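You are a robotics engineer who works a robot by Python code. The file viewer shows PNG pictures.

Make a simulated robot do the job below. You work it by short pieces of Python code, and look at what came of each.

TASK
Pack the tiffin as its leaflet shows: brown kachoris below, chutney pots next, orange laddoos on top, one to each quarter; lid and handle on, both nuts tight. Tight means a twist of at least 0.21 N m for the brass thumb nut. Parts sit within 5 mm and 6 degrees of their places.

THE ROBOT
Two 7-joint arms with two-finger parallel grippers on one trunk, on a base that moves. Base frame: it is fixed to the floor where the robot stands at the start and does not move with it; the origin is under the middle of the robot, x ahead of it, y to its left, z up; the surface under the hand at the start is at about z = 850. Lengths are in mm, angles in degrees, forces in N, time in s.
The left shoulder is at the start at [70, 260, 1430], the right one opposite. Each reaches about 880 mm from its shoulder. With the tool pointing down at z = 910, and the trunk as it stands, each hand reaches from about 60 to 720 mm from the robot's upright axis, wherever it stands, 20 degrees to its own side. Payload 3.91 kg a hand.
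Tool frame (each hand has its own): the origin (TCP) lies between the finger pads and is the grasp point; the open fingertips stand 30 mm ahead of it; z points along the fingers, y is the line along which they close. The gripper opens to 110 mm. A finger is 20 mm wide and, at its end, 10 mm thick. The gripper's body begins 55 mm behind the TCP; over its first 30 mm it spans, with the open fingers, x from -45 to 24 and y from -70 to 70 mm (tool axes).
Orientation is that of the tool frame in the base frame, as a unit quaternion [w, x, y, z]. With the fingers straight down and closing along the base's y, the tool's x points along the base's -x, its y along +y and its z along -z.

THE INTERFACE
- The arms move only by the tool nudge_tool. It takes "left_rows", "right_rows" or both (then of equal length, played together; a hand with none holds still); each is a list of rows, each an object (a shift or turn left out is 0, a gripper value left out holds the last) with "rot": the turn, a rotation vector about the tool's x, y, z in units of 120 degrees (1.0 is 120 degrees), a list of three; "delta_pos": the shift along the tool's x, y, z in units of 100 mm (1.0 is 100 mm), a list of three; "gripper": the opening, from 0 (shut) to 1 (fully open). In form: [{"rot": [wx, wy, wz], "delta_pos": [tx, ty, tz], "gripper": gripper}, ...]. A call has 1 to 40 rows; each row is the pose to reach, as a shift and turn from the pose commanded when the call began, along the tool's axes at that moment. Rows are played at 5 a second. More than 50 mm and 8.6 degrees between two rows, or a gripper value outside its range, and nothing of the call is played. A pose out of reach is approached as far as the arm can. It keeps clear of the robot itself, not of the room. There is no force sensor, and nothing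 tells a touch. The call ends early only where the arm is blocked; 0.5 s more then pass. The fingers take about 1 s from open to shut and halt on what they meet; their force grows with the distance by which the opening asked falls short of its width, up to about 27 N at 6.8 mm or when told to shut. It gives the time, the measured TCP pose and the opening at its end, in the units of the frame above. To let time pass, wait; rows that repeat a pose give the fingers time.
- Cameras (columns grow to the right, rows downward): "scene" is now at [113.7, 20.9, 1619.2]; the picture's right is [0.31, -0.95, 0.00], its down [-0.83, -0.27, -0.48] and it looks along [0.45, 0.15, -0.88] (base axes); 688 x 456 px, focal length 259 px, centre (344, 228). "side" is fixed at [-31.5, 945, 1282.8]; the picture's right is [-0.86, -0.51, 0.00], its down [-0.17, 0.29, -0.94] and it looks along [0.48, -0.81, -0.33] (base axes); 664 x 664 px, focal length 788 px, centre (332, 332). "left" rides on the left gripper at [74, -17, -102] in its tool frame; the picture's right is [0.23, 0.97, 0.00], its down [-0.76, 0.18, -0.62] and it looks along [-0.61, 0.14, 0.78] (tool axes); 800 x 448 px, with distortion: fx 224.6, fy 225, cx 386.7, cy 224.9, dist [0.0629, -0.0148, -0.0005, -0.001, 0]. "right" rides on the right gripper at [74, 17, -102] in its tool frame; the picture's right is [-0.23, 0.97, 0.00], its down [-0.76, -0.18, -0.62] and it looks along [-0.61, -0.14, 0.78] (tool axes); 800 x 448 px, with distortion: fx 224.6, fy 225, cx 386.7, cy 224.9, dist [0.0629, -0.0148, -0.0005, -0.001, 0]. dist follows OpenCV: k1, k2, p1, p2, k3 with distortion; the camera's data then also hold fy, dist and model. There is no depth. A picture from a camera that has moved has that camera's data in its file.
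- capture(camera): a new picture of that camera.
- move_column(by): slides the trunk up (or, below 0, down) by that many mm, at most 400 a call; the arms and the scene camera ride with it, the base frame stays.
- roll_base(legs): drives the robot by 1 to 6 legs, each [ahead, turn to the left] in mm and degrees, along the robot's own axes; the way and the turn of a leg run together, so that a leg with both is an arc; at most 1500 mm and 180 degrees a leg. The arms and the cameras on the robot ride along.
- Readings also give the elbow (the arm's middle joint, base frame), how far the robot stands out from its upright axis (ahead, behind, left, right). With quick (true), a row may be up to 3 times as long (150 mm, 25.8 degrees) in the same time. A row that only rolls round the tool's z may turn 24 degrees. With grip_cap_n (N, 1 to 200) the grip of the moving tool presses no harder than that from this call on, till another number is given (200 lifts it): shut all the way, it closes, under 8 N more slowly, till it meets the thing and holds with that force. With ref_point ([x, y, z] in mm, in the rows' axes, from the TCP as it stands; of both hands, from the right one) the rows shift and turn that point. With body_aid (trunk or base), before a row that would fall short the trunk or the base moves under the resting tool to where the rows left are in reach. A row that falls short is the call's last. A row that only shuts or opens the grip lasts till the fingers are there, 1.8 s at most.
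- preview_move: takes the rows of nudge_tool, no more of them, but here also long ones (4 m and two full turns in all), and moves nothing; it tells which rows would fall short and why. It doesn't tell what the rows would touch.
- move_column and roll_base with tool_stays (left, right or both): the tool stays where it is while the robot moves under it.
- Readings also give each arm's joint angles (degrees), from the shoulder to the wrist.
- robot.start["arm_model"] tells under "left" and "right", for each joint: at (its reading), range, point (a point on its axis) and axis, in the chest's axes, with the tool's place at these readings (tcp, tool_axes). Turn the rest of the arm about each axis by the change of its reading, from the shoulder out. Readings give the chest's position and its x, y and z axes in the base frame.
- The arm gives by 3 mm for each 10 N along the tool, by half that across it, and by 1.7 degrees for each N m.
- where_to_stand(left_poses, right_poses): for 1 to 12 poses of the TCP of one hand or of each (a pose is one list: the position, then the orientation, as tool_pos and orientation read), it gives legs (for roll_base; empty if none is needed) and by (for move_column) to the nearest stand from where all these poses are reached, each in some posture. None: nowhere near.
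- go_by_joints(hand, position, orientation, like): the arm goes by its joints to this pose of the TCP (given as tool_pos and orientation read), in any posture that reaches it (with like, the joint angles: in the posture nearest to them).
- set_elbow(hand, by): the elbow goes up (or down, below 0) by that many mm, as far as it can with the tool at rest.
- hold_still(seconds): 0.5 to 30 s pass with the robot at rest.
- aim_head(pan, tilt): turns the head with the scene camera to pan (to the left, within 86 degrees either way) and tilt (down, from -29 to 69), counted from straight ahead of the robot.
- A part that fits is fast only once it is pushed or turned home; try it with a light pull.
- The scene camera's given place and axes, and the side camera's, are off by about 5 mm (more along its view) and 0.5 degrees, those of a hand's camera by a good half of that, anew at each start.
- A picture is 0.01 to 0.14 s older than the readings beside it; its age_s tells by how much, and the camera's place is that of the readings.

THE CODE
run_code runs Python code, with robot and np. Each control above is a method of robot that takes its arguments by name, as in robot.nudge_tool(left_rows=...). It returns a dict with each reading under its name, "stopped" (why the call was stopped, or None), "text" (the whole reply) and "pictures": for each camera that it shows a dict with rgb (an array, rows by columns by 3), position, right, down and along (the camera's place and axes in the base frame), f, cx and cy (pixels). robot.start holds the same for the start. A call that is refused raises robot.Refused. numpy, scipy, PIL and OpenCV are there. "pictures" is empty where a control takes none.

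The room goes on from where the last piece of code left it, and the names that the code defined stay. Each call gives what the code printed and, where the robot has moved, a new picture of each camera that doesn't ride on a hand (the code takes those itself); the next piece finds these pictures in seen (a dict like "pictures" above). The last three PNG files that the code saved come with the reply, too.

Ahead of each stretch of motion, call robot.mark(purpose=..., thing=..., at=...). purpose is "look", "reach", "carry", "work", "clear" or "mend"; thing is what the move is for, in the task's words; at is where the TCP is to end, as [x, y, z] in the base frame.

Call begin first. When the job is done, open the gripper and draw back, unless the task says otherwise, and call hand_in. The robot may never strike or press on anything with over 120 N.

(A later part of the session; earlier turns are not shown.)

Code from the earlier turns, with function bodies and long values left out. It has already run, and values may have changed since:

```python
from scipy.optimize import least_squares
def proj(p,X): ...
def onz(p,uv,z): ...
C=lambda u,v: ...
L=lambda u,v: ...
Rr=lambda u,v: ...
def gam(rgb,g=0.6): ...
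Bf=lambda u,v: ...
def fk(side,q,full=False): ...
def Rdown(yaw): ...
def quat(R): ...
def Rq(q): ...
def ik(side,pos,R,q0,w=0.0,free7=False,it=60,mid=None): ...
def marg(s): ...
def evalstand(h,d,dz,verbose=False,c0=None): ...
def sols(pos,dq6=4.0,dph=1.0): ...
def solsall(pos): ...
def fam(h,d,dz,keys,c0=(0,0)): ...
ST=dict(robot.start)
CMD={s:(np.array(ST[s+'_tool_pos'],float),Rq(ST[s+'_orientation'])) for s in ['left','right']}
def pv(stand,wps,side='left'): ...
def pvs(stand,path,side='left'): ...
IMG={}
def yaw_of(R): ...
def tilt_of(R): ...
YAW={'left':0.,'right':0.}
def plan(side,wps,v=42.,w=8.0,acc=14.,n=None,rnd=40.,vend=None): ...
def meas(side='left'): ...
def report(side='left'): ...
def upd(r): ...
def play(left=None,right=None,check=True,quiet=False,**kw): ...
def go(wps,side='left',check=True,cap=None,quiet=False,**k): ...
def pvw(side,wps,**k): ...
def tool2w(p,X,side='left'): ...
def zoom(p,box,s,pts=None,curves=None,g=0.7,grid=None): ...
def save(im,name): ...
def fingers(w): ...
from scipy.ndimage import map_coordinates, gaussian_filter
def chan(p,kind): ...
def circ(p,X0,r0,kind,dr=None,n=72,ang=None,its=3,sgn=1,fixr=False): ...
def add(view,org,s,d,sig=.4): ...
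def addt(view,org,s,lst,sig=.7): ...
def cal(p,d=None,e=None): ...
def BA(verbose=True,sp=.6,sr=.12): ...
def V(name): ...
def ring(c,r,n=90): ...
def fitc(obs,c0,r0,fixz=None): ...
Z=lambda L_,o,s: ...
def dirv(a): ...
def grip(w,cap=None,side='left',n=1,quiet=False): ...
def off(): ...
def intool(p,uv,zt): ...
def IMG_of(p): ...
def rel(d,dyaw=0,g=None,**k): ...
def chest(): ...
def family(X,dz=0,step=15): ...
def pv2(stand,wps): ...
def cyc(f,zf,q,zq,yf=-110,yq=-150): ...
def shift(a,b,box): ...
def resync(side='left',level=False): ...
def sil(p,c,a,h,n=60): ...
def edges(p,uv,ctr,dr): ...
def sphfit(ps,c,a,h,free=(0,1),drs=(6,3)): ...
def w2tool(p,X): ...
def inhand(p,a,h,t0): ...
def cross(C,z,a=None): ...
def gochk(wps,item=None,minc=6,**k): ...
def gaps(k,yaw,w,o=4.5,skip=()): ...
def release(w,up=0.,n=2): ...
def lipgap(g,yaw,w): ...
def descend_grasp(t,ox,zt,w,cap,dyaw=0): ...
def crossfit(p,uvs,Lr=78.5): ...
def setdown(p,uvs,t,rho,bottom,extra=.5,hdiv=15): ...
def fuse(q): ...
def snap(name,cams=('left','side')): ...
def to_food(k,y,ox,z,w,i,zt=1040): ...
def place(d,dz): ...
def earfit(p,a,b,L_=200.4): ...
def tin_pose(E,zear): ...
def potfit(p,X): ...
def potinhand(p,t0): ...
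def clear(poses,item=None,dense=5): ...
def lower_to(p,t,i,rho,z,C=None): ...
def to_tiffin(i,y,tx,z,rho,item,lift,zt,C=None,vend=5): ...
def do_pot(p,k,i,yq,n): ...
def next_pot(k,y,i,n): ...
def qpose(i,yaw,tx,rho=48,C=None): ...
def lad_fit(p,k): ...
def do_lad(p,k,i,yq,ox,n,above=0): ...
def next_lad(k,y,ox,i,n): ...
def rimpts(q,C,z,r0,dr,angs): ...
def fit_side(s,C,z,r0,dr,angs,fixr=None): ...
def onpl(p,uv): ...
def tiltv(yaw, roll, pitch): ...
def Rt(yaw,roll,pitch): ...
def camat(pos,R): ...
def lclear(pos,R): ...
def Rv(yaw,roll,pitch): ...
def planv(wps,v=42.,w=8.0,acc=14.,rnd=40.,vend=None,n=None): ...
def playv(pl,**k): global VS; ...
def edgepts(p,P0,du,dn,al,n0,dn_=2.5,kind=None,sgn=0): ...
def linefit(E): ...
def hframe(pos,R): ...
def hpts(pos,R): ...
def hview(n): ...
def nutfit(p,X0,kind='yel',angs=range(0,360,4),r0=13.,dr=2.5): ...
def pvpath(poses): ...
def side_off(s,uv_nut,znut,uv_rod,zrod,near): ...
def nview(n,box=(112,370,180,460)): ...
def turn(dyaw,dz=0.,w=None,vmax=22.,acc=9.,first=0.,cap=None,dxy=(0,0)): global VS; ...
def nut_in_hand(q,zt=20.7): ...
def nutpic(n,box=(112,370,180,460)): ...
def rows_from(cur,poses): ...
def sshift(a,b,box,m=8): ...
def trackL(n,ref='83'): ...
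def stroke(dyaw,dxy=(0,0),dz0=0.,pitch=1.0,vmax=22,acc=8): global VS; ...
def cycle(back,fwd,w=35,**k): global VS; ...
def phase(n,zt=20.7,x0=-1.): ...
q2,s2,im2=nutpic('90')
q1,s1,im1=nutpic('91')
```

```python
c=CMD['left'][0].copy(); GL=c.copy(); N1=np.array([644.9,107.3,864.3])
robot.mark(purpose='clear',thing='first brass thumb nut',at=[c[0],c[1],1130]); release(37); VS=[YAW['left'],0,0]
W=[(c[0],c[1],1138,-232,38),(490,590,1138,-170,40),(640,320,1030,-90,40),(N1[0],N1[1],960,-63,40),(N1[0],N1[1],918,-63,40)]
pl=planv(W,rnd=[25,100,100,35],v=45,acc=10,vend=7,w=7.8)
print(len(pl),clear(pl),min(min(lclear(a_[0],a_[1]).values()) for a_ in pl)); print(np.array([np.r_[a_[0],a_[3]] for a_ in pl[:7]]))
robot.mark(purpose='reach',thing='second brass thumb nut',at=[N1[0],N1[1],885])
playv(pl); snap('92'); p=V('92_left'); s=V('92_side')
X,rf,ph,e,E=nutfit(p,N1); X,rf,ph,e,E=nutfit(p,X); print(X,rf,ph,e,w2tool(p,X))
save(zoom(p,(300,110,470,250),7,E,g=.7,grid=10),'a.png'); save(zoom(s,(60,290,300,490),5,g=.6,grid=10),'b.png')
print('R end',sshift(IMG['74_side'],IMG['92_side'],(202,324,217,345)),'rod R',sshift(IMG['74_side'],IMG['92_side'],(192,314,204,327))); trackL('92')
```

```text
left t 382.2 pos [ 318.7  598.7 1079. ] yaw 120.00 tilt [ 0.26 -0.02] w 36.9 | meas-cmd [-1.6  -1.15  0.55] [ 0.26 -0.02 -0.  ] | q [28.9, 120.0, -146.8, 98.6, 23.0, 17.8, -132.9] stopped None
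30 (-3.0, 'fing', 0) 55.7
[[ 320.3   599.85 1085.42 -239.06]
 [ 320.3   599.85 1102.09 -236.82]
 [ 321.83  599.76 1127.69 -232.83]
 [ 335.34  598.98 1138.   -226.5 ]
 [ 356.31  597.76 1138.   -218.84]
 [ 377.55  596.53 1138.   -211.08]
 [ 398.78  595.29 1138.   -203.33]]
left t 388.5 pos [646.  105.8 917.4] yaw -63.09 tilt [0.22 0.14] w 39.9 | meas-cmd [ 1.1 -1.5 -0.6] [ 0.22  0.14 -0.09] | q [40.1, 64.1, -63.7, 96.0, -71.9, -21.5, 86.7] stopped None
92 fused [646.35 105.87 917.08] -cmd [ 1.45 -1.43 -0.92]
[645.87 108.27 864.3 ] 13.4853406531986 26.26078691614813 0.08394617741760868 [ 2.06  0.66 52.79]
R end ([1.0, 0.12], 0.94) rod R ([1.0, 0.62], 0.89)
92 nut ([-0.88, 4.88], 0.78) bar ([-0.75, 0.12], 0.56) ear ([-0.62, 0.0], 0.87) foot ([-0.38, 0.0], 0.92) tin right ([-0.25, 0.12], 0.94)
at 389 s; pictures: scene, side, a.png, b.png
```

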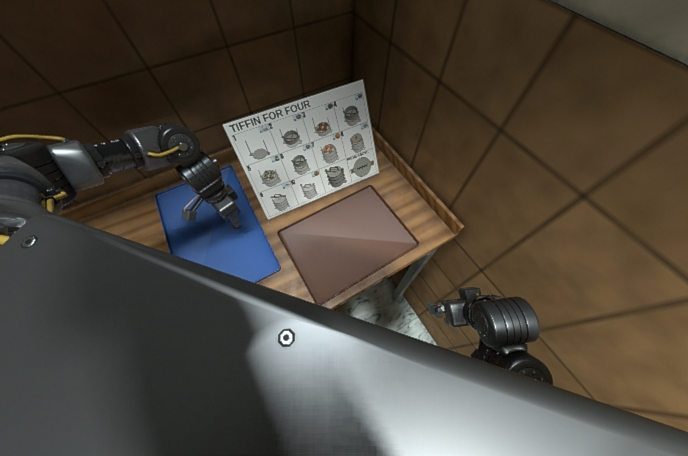

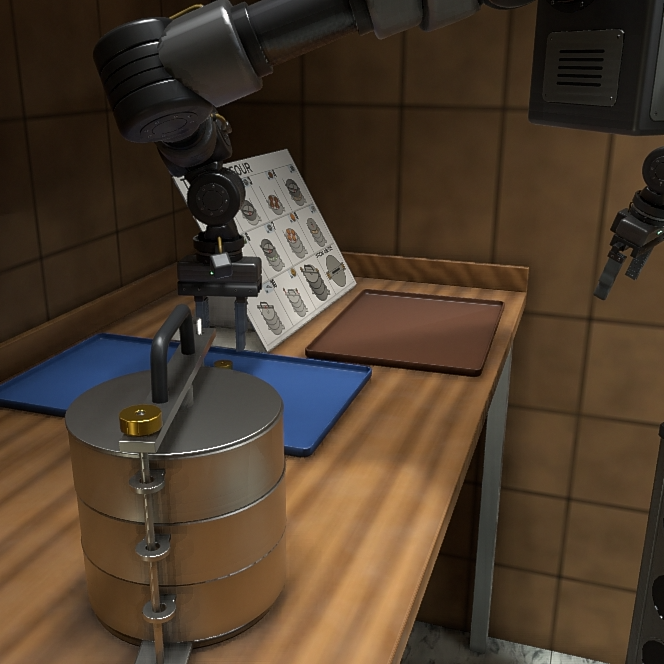

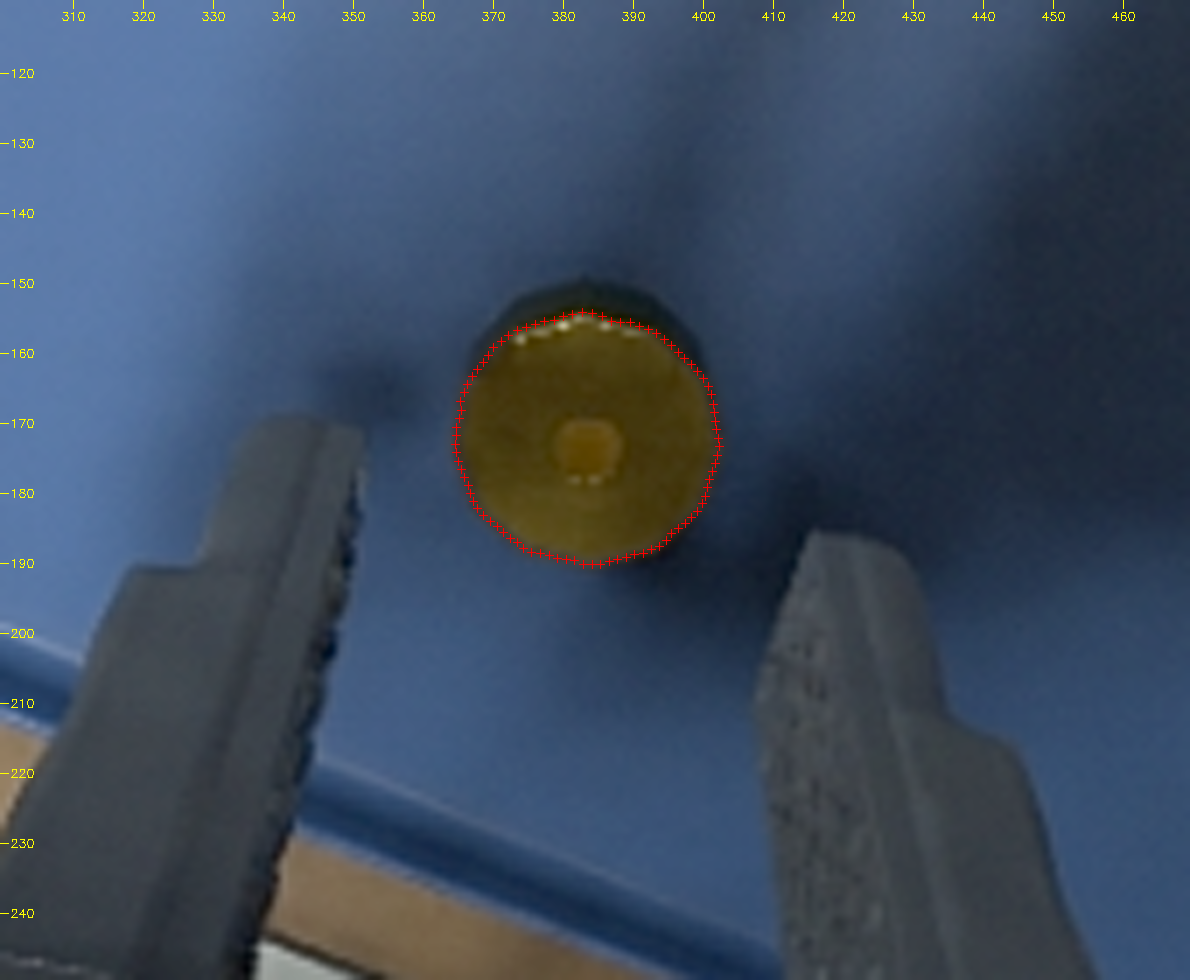

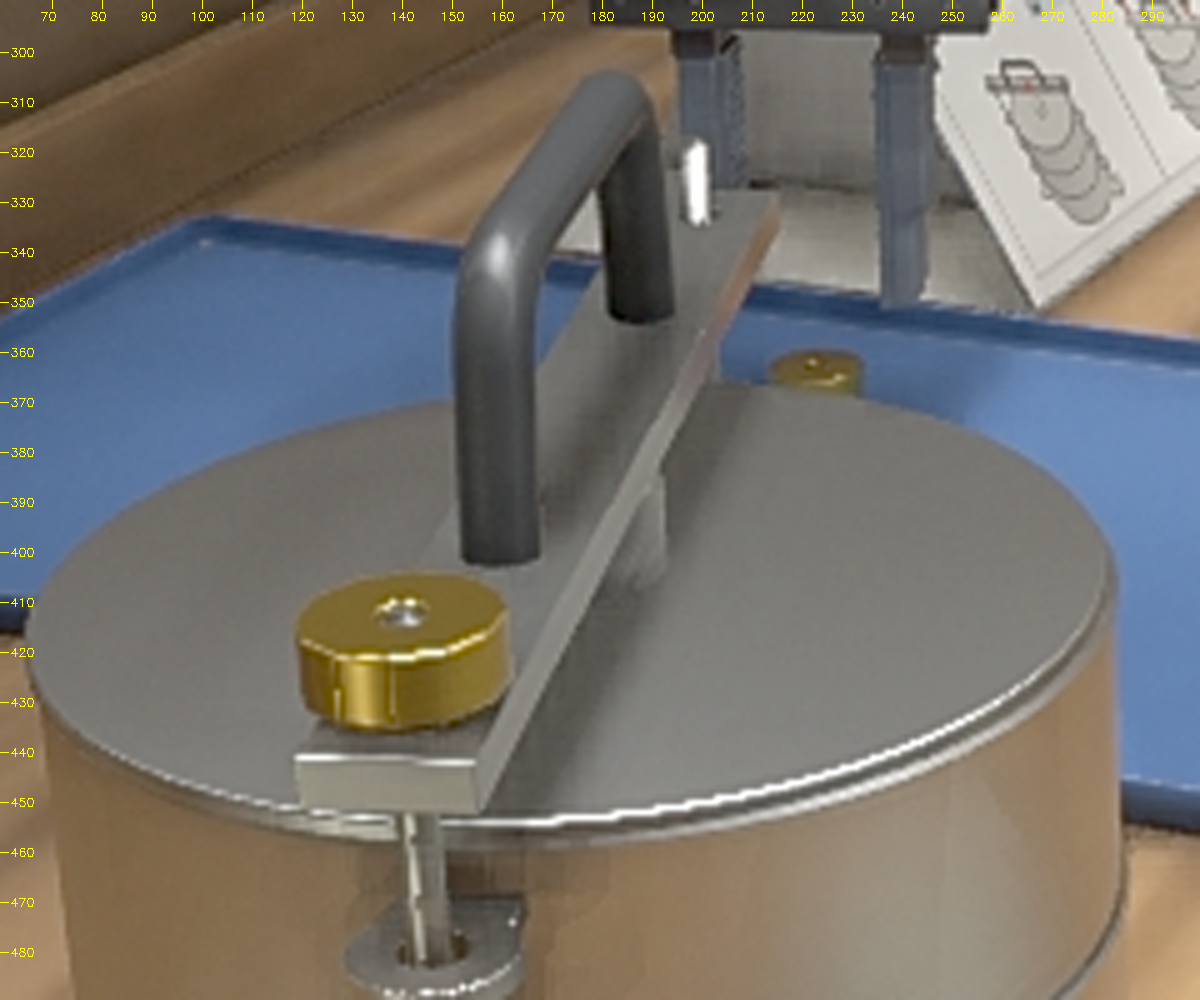

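```python
t=w2tool(p,X)
descend_grasp(t,-1.4,20.5,38,200,dyaw=(ph-90)-YAW['left']); VS=[YAW['left'],0,0]
snap('93',('left',)); q=V('93_left'); y=YAW['left']
zs=(19,20,21,22); rr=[nutfit(q,tool2w(q,[-1.4,0,zt])[0],angs=[y+a_ for a_ in list(range(-60,61,3))+list(range(120,241,3))]) for zt in zs]
for zt,r in zip(zs,rr): print(zt,w2tool(q,r[0]),r[1:4])
zt=float(np.interp(13.5,[r[1] for r in rr],zs)); NT=np.array([np.interp(zt,zs,[w2tool(q,r[0])[k] for r in rr]) for k in range(3)]); print('NT',NT)
assert 24<ST['left_gripper_width']<28 and abs(NT[0]+1.4)<2.5
c=CMD['left'][0].copy(); gR=np.array([418.3,423.6])-1.4*dirv(40)[:2]
W=[(c[0],c[1],965,y),(625,300,1090,y+35),(500,425,1140,y+80),(gR[0]+20,gR[1]+1,1140,38),(gR[0],gR[1],1126,40)]
pl=planv(W,rnd=[45,110,70,15],v=44,acc=9,vend=6,w=7.5); print(len(pl),clear(pl))
robot.mark(purpose='carry',thing='second brass thumb nut onto its rod',at=[gR[0],gR[1],1083])
playv(pl); snap('94'); q=V('94_left'); s=V('94_side')
save(zoom(q,(320,110,440,240),8,proj(q,tool2w(q,NT)),g=.7,grid=5),'a.png'); save(zoom(s,(165,245,235,350),10,g=.7,grid=5),'b.png')
```

```text
left t 390.0 pos [643.9 110.9 885.8] yaw -63.60 tilt [0.12 0.19] w 38.7 | meas-cmd [-0.04  0.21  0.09] [0.12 0.19 0.14] | q [37.2, 62.4, -64.6, 91.7, -66.9, -22.3, 81.9] stopped None
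left t 390.8 pos [644.7 110.5 885.1] yaw -63.60 tilt [0.12 0.19] w 25.4 | meas-cmd [ 0.76 -0.19 -0.61] [0.12 0.19 0.14] | q [37.1, 62.4, -64.6, 91.5, -66.8, -22.3, 81.9] stopped None
93 fused [644.53 110.19 885.44] -cmd [ 0.59 -0.5  -0.27]
19 [-1.09  0.16 19.  ] (np.float64(13.383692498107234), np.float64(19.821798601826153), np.float64(0.06388962858382286))
20 [-1.72  0.28 20.  ] (np.float64(13.490916766104993), np.float64(19.78462674064859), np.float64(0.0757817701065413))
21 [-2.33  0.39 20.99] (np.float64(13.60805034326029), np.float64(19.80620341212819), np.float64(0.06179402046135074))
22 [-2.93  0.54 21.99] (np.float64(13.707612452365286), np.float64(20.53593921582738), np.float64(0.05863645764218539))
NT [-1.76  0.29 20.08]
22 (32.0, 'fing', 21)
left t 395.7 pos [ 417.8  421.7 1127.3] yaw 40.13 tilt [0. 0.] w 25.3 | meas-cmd [ 0.57 -1.    1.3 ] [0.   0.   0.13] | q [54.6, 138.4, -97.3, 130.8, -49.5, 0.6, 157.3] stopped None
94 fused [ 418.55  420.94 1126.84] -cmd [ 1.32 -1.76  0.84]
at 396 s; pictures: scene, side, a.png, b.png
```

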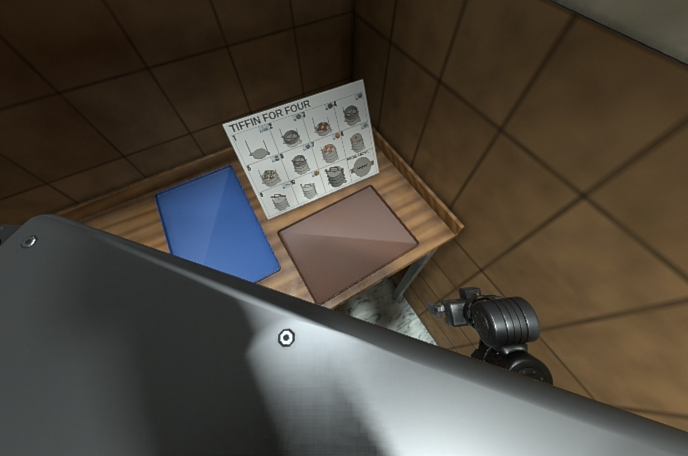

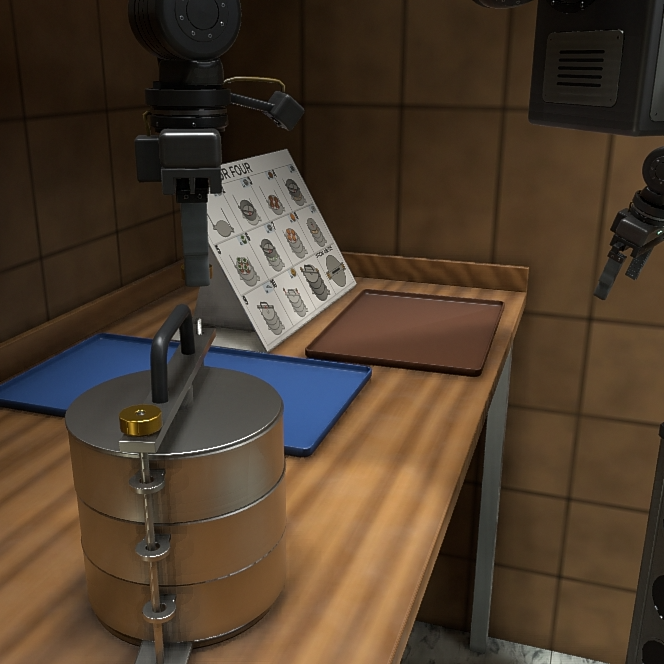

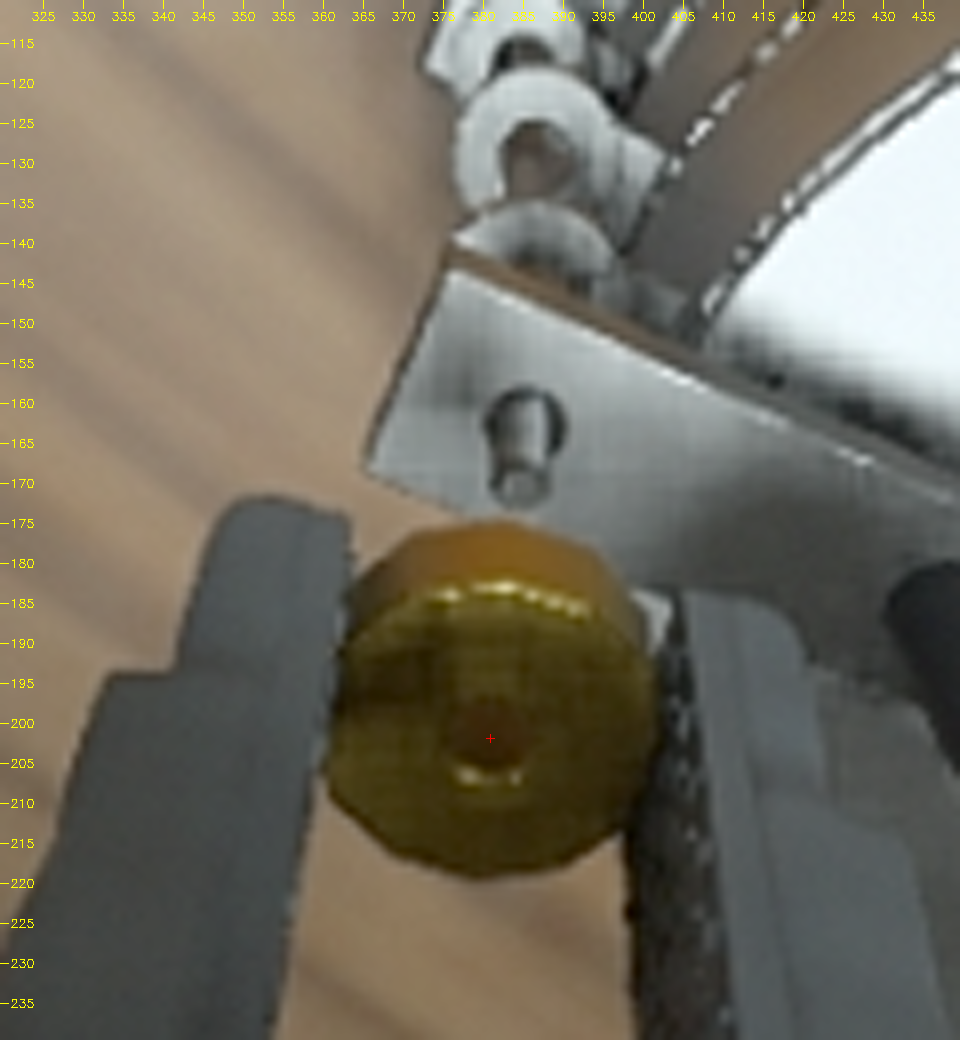

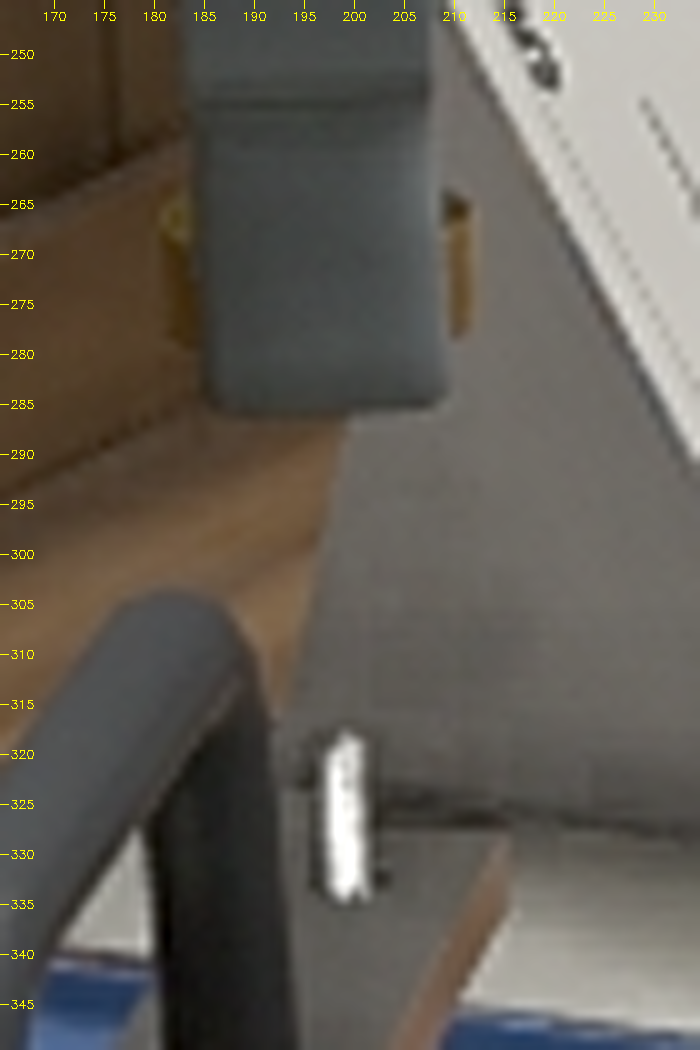

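```python
nw=tool2w(q,NT)[0]; print('nut top',nw)
for z in (1059,1060,1061): print(z,onz(q,(384.6,170.3),z)-nw)
print(side_off(s,(196.4,272),0,(198.7,318.7),0,nw))
T_=onz(q,(384.6,170.3),1060)
save(np.hstack([zoom(q,(370,150,400,180),22,None,[proj(q,ring(T_,2.0)),proj(q,ring(T_-[0,0,1],3.0)),proj(q,ring(T_-[0,0,14.5],3.0))],g=.9,grid=5),zoom(q,(362,137,392,167),22,g=.9,grid=5)]),'a.png')
save(zoom(s,(175,258,220,285),22,g=.7,grid=5),'b.png')
```

```text
nut top [ 419.72  422.29 1106.77]
1059 [ -0.95   2.   -47.77]
1060 [ -1.22   1.64 -46.77]
1061 [ -1.5    1.27 -45.77]
(np.float64(0.311597820662237), array([0.75, 0.66]), np.float64(43.90513997127027))
at 396 s; pictures: a.png, b.png
```

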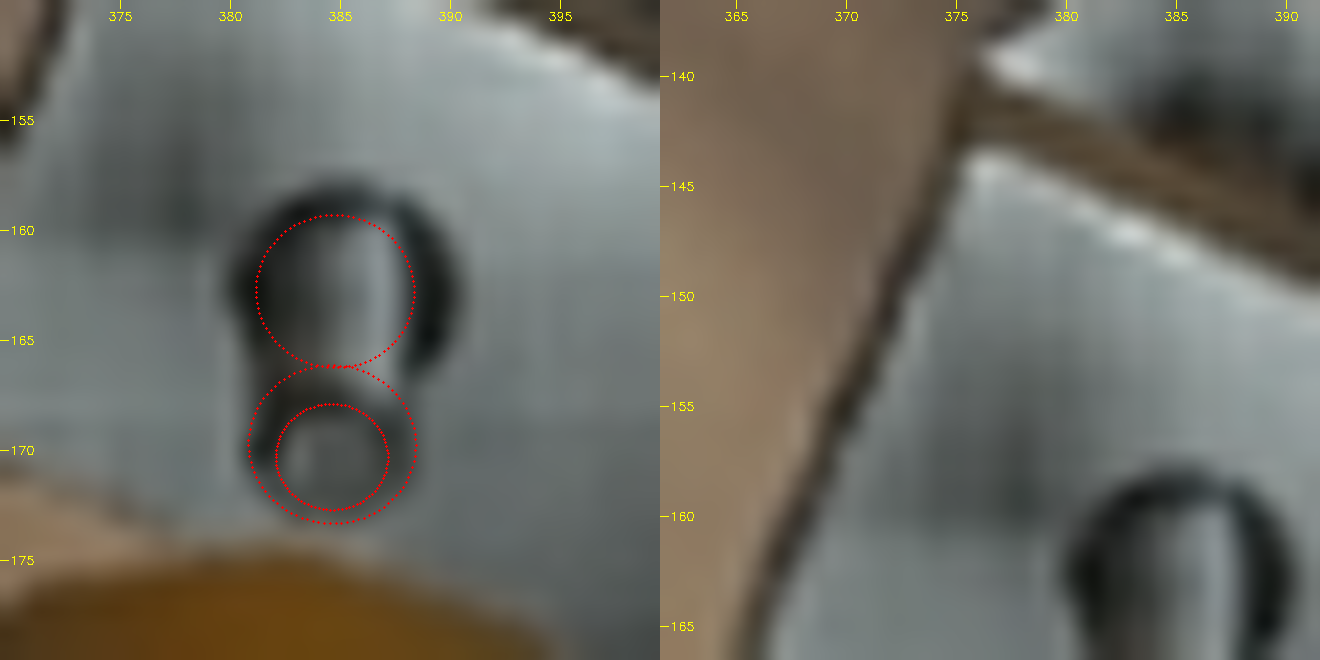

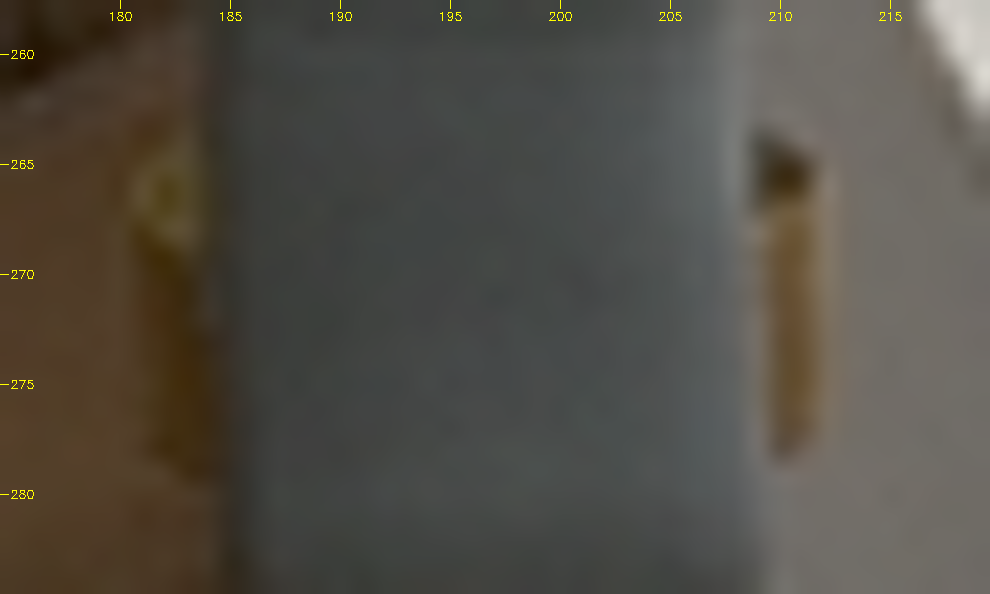

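```python
cornR=onz(q,(375.4,143.0),1045.7)-T_
c=CMD['left'][0]+[-1.15,1.7,0]
playv(planv([(c[0],c[1],c[2]-12,40),(c[0],c[1],c[2]-32.5,40)],v=12,acc=6,vend=3,rnd=6))
snap('95'); q=V('95_left'); s=V('95_side'); nw=tool2w(q,NT)[0]; print(nw)
save(zoom(q,(345,135,425,225),11,proj(q,np.vstack([nw,np.r_[nw[:2],1060]+cornR])),g=.7,grid=5),'a.png'); save(zoom(s,(172,285,227,345),16,g=.7,grid=5),'b.png')
```

```text
left t 397.0 pos [ 417.2  423.7 1093.8] yaw 39.99 tilt [0. 0.] w 25.3 | meas-cmd [ 1.12 -0.7   0.3 ] [ 0.    0.   -0.01] | q [57.8, 135.3, -103.9, 128.8, -47.2, -3.5, 155.7] stopped None
95 fused [ 417.    423.13 1094.34] -cmd [ 0.92 -1.27  0.84]
[ 418.16  424.5  1074.27]
at 397 s; pictures: scene, side, a.png, b.png
```

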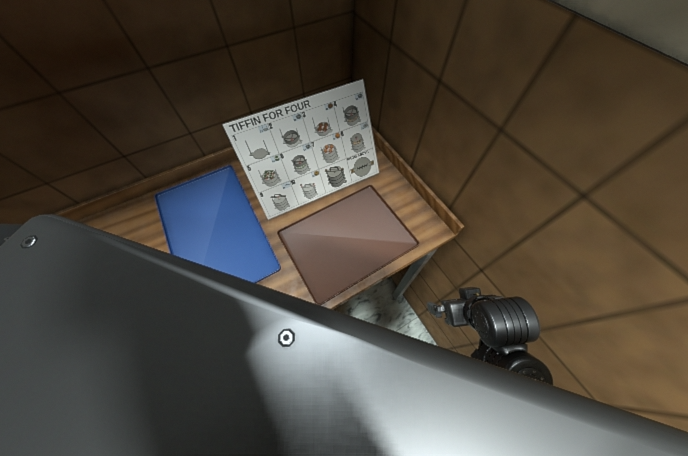

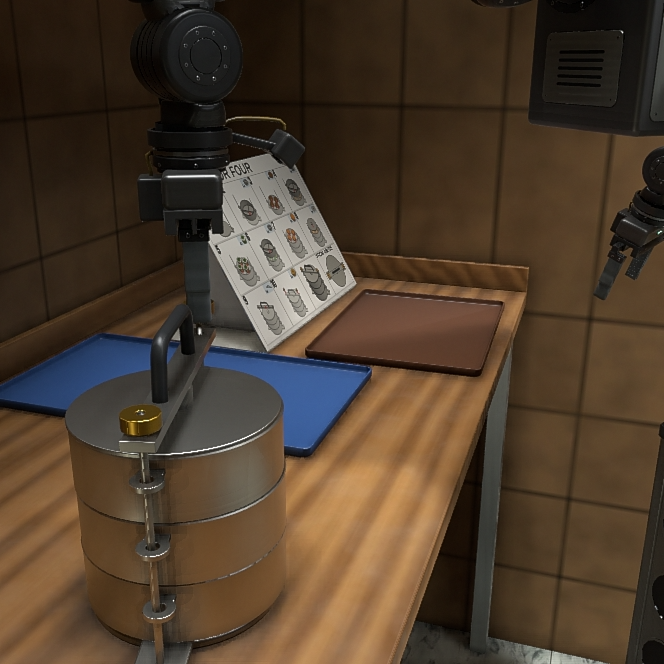

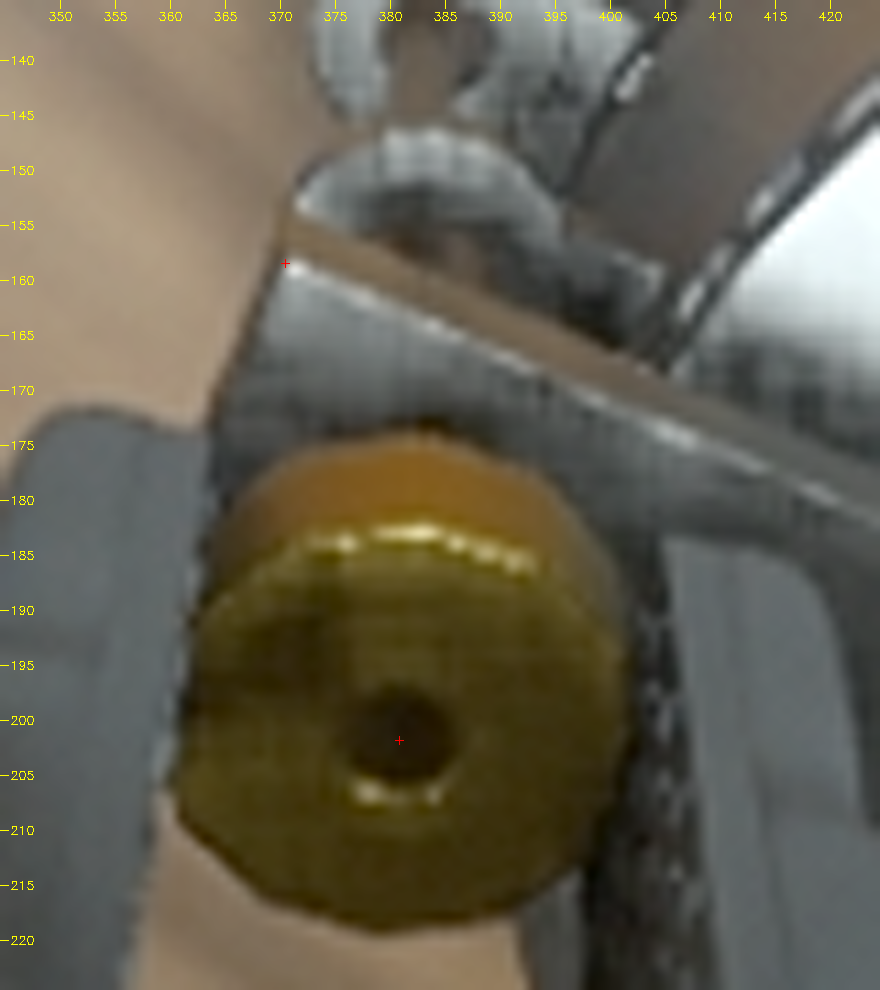

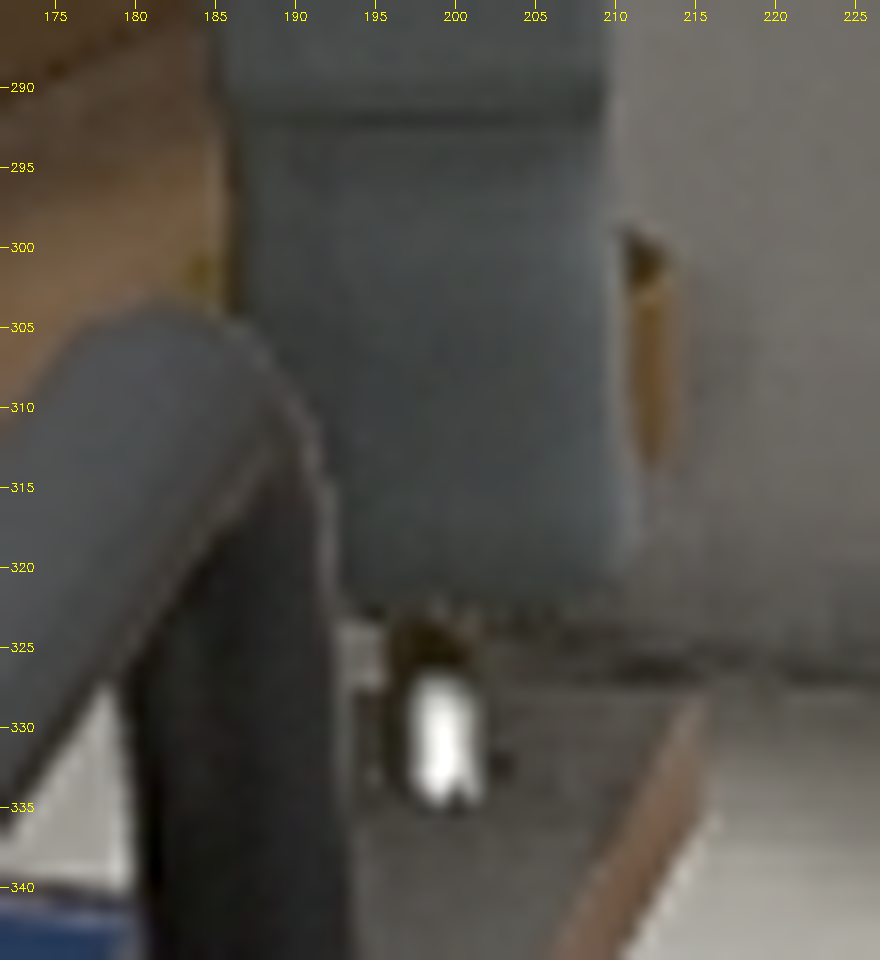

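```python
robot.mark(purpose='work',thing='start the second nut and screw it down',at=[417,423,1082])
c=CMD['left'][0]+[0,0,-14.0]
playv(planv([(*c,40)],v=5,acc=4,vend=2))
BR=(166,290)
q1,s1,im1=nutpic('96',BR); save(im1,'b.png'); o=IMG['96_left']['st']['left_tool_pos']-CMD['left'][0]; assert o[2]<6,o
turn(-270,dz=-.5,vmax=20,acc=7)
q1,s1,im1=nutpic('97',BR); save(im1,'a.png'); trackL('97','92')
```

```text
left t 398.1 pos [ 416.4  423.4 1082.5] yaw 39.88 tilt [ 0.12 -0.32] w 25.3 | meas-cmd [ 0.32 -1.    3.  ] [ 0.12 -0.32 -0.12] | q [60.4, 134.2, -106.8, 127.6, -47.1, -5.1, 154.6] stopped None
96 fused [ 416.88  423.29 1083.07] -cmd [ 0.8  -1.11  3.57]
left t 402.0 pos [ 416.3  424.3 1082. ] yaw 130.10 tilt [-0.15 -0.06] w 25.3 | meas-cmd [ 0.22 -0.1   3.  ] [-0.15 -0.06  0.1 ] | q [52.5, 132.4, -107.3, 127.7, -38.7, -4.7, -114.6] stopped None
97 fused [ 416.81  423.83 1082.09] -cmd [ 0.73 -0.57  3.09]
97 nut ([0.0, 0.0], 0.98) bar ([0.12, 0.0], 0.98) ear ([-0.12, 0.0], 0.95) foot ([0.0, 0.0], 0.99) tin right ([0.12, 0.0], 0.97)
at 402 s; pictures: scene, side, b.png, a.png
```

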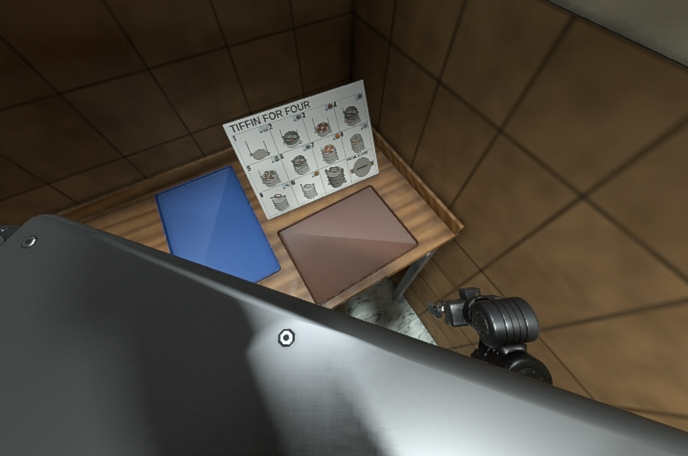

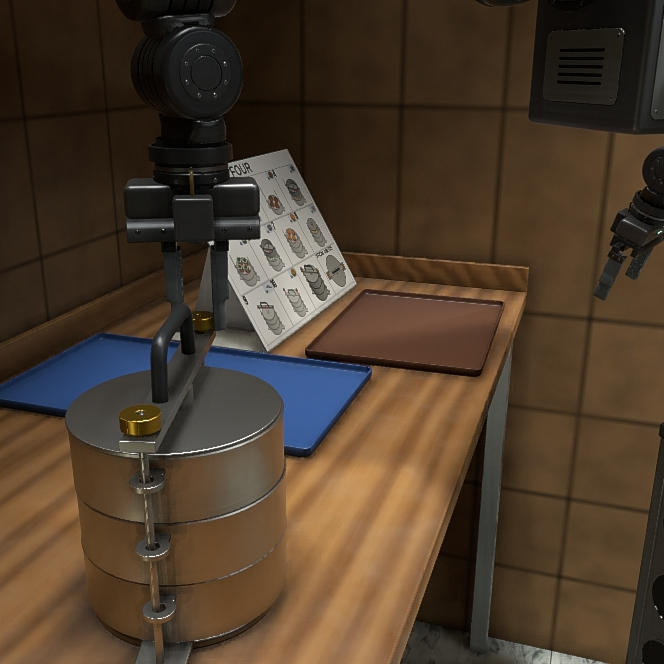

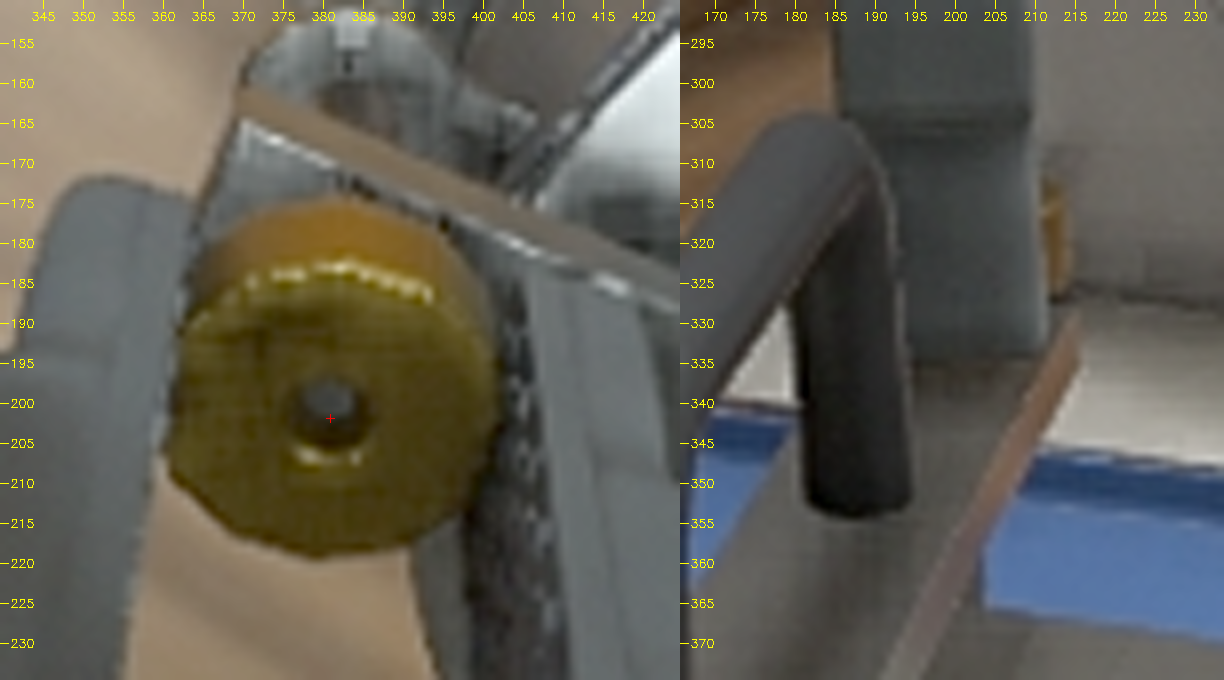

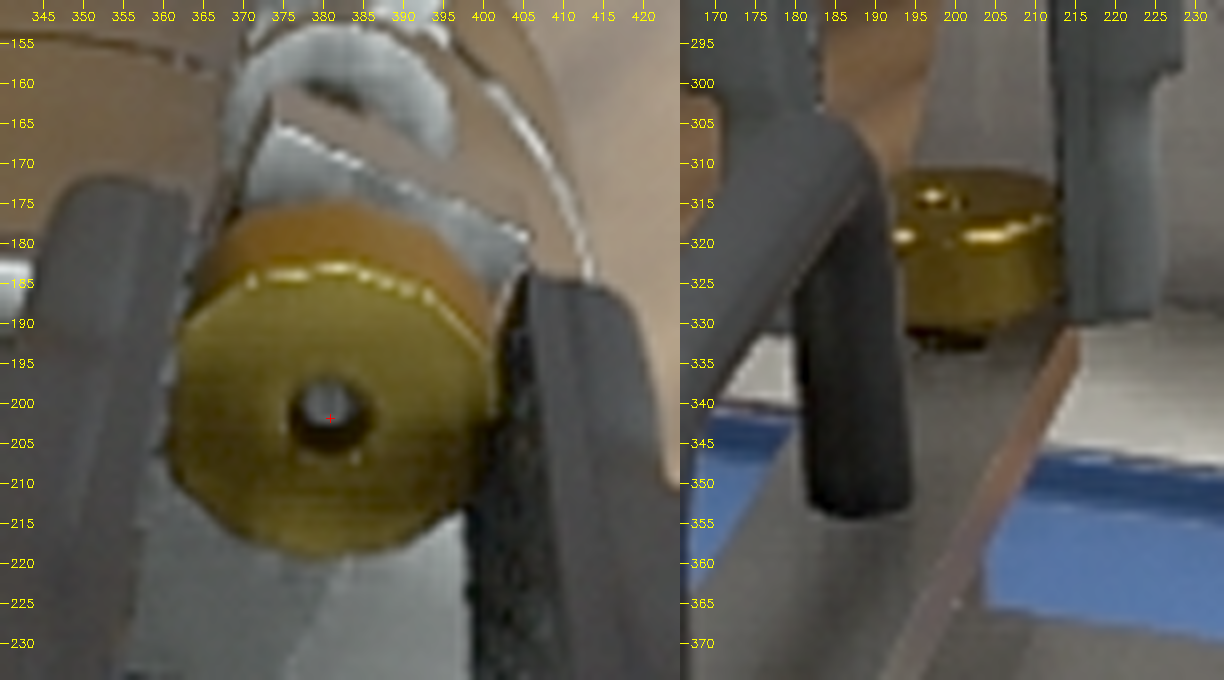

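```python
def trackR(n,ref='97'):
    a_,b_=IMG[ref+'_side'],IMG[n+'_side']
    print(n,'nutR',sshift(a_,b_,(195,309,207,330),5),'U',sshift(a_,b_,(176,335,198,360),5),'barL',sshift(a_,b_,(124,437,152,455)),'nutL',sshift(a_,b_,(116,400,165,436)),'foot',sshift(a_,b_,(130,590,200,650)),'tin right',sshift(a_,b_,(255,470,300,600)))
release(36,up=2.0); VS=[YAW['left'],0,0]
q1,s1,im1=nutpic('98',BR); trackR('98')
turn(270,vmax=23,acc=10)
q2,s2,im2=nutpic('99',BR); save(np.vstack([im1,im2]),'b.png')
stroke(-300)
q1,s1,im1=nutpic('100',BR); save(im1,'a.png'); trackR('100')
```

```text
left t 403.1 pos [ 415.6  424.3 1081.8] yaw 130.10 tilt [-0.15 -0.06] w 36.0 | meas-cmd [-0.48 -0.1   0.8 ] [-0.15 -0.06  0.1 ] | q [52.5, 132.6, -107.4, 127.8, -38.7, -4.7, -114.7] stopped None
98 fused [ 415.41  424.19 1082.34] -cmd [-0.66 -0.21  1.34]
98 nutR ([-0.12, 0.0], 0.95) U ([0.0, 0.0], 1.0) barL ([-0.12, 0.0], 0.99) nutL ([0.0, 0.0], 0.99) foot ([0.0, 0.0], 1.0) tin right ([0.0, 0.0], 1.0)
left t 406.3 pos [ 416.1  423.4 1080.4] yaw 40.13 tilt [0.22 0.08] w 36.0 | meas-cmd [ 0.02 -1.   -0.6 ] [0.22 0.08 0.13] | q [59.6, 134.2, -106.0, 128.1, -47.2, -4.9, 155.3] stopped None
99 fused [ 416.25  422.97 1080.43] -cmd [ 0.18 -1.43 -0.57]
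left t 410.9 pos [ 416.3  422.2 1081.4] yaw 100.14 tilt [ 0.09 -0.07] w 25.0 | meas-cmd [ 0.22 -2.2   1.23] [ 0.09 -0.07  0.14] | q [51.7, 132.3, -107.4, 128.0, -37.7, -5.0, -144.5] stopped None
100 fused [ 416.8   422.99 1081.79] -cmd [ 0.72 -1.41  1.62]
100 nutR ([-5.0, 1.0], 0.8) U ([0.0, 0.0], 1.0) barL ([-0.25, 0.0], 0.97) nutL ([0.0, 0.0], 0.98) foot ([0.0, 0.0], 0.99) tin right ([0.0, 0.0], 1.0)
at 411 s; pictures: scene, side, b.png, a.png
```

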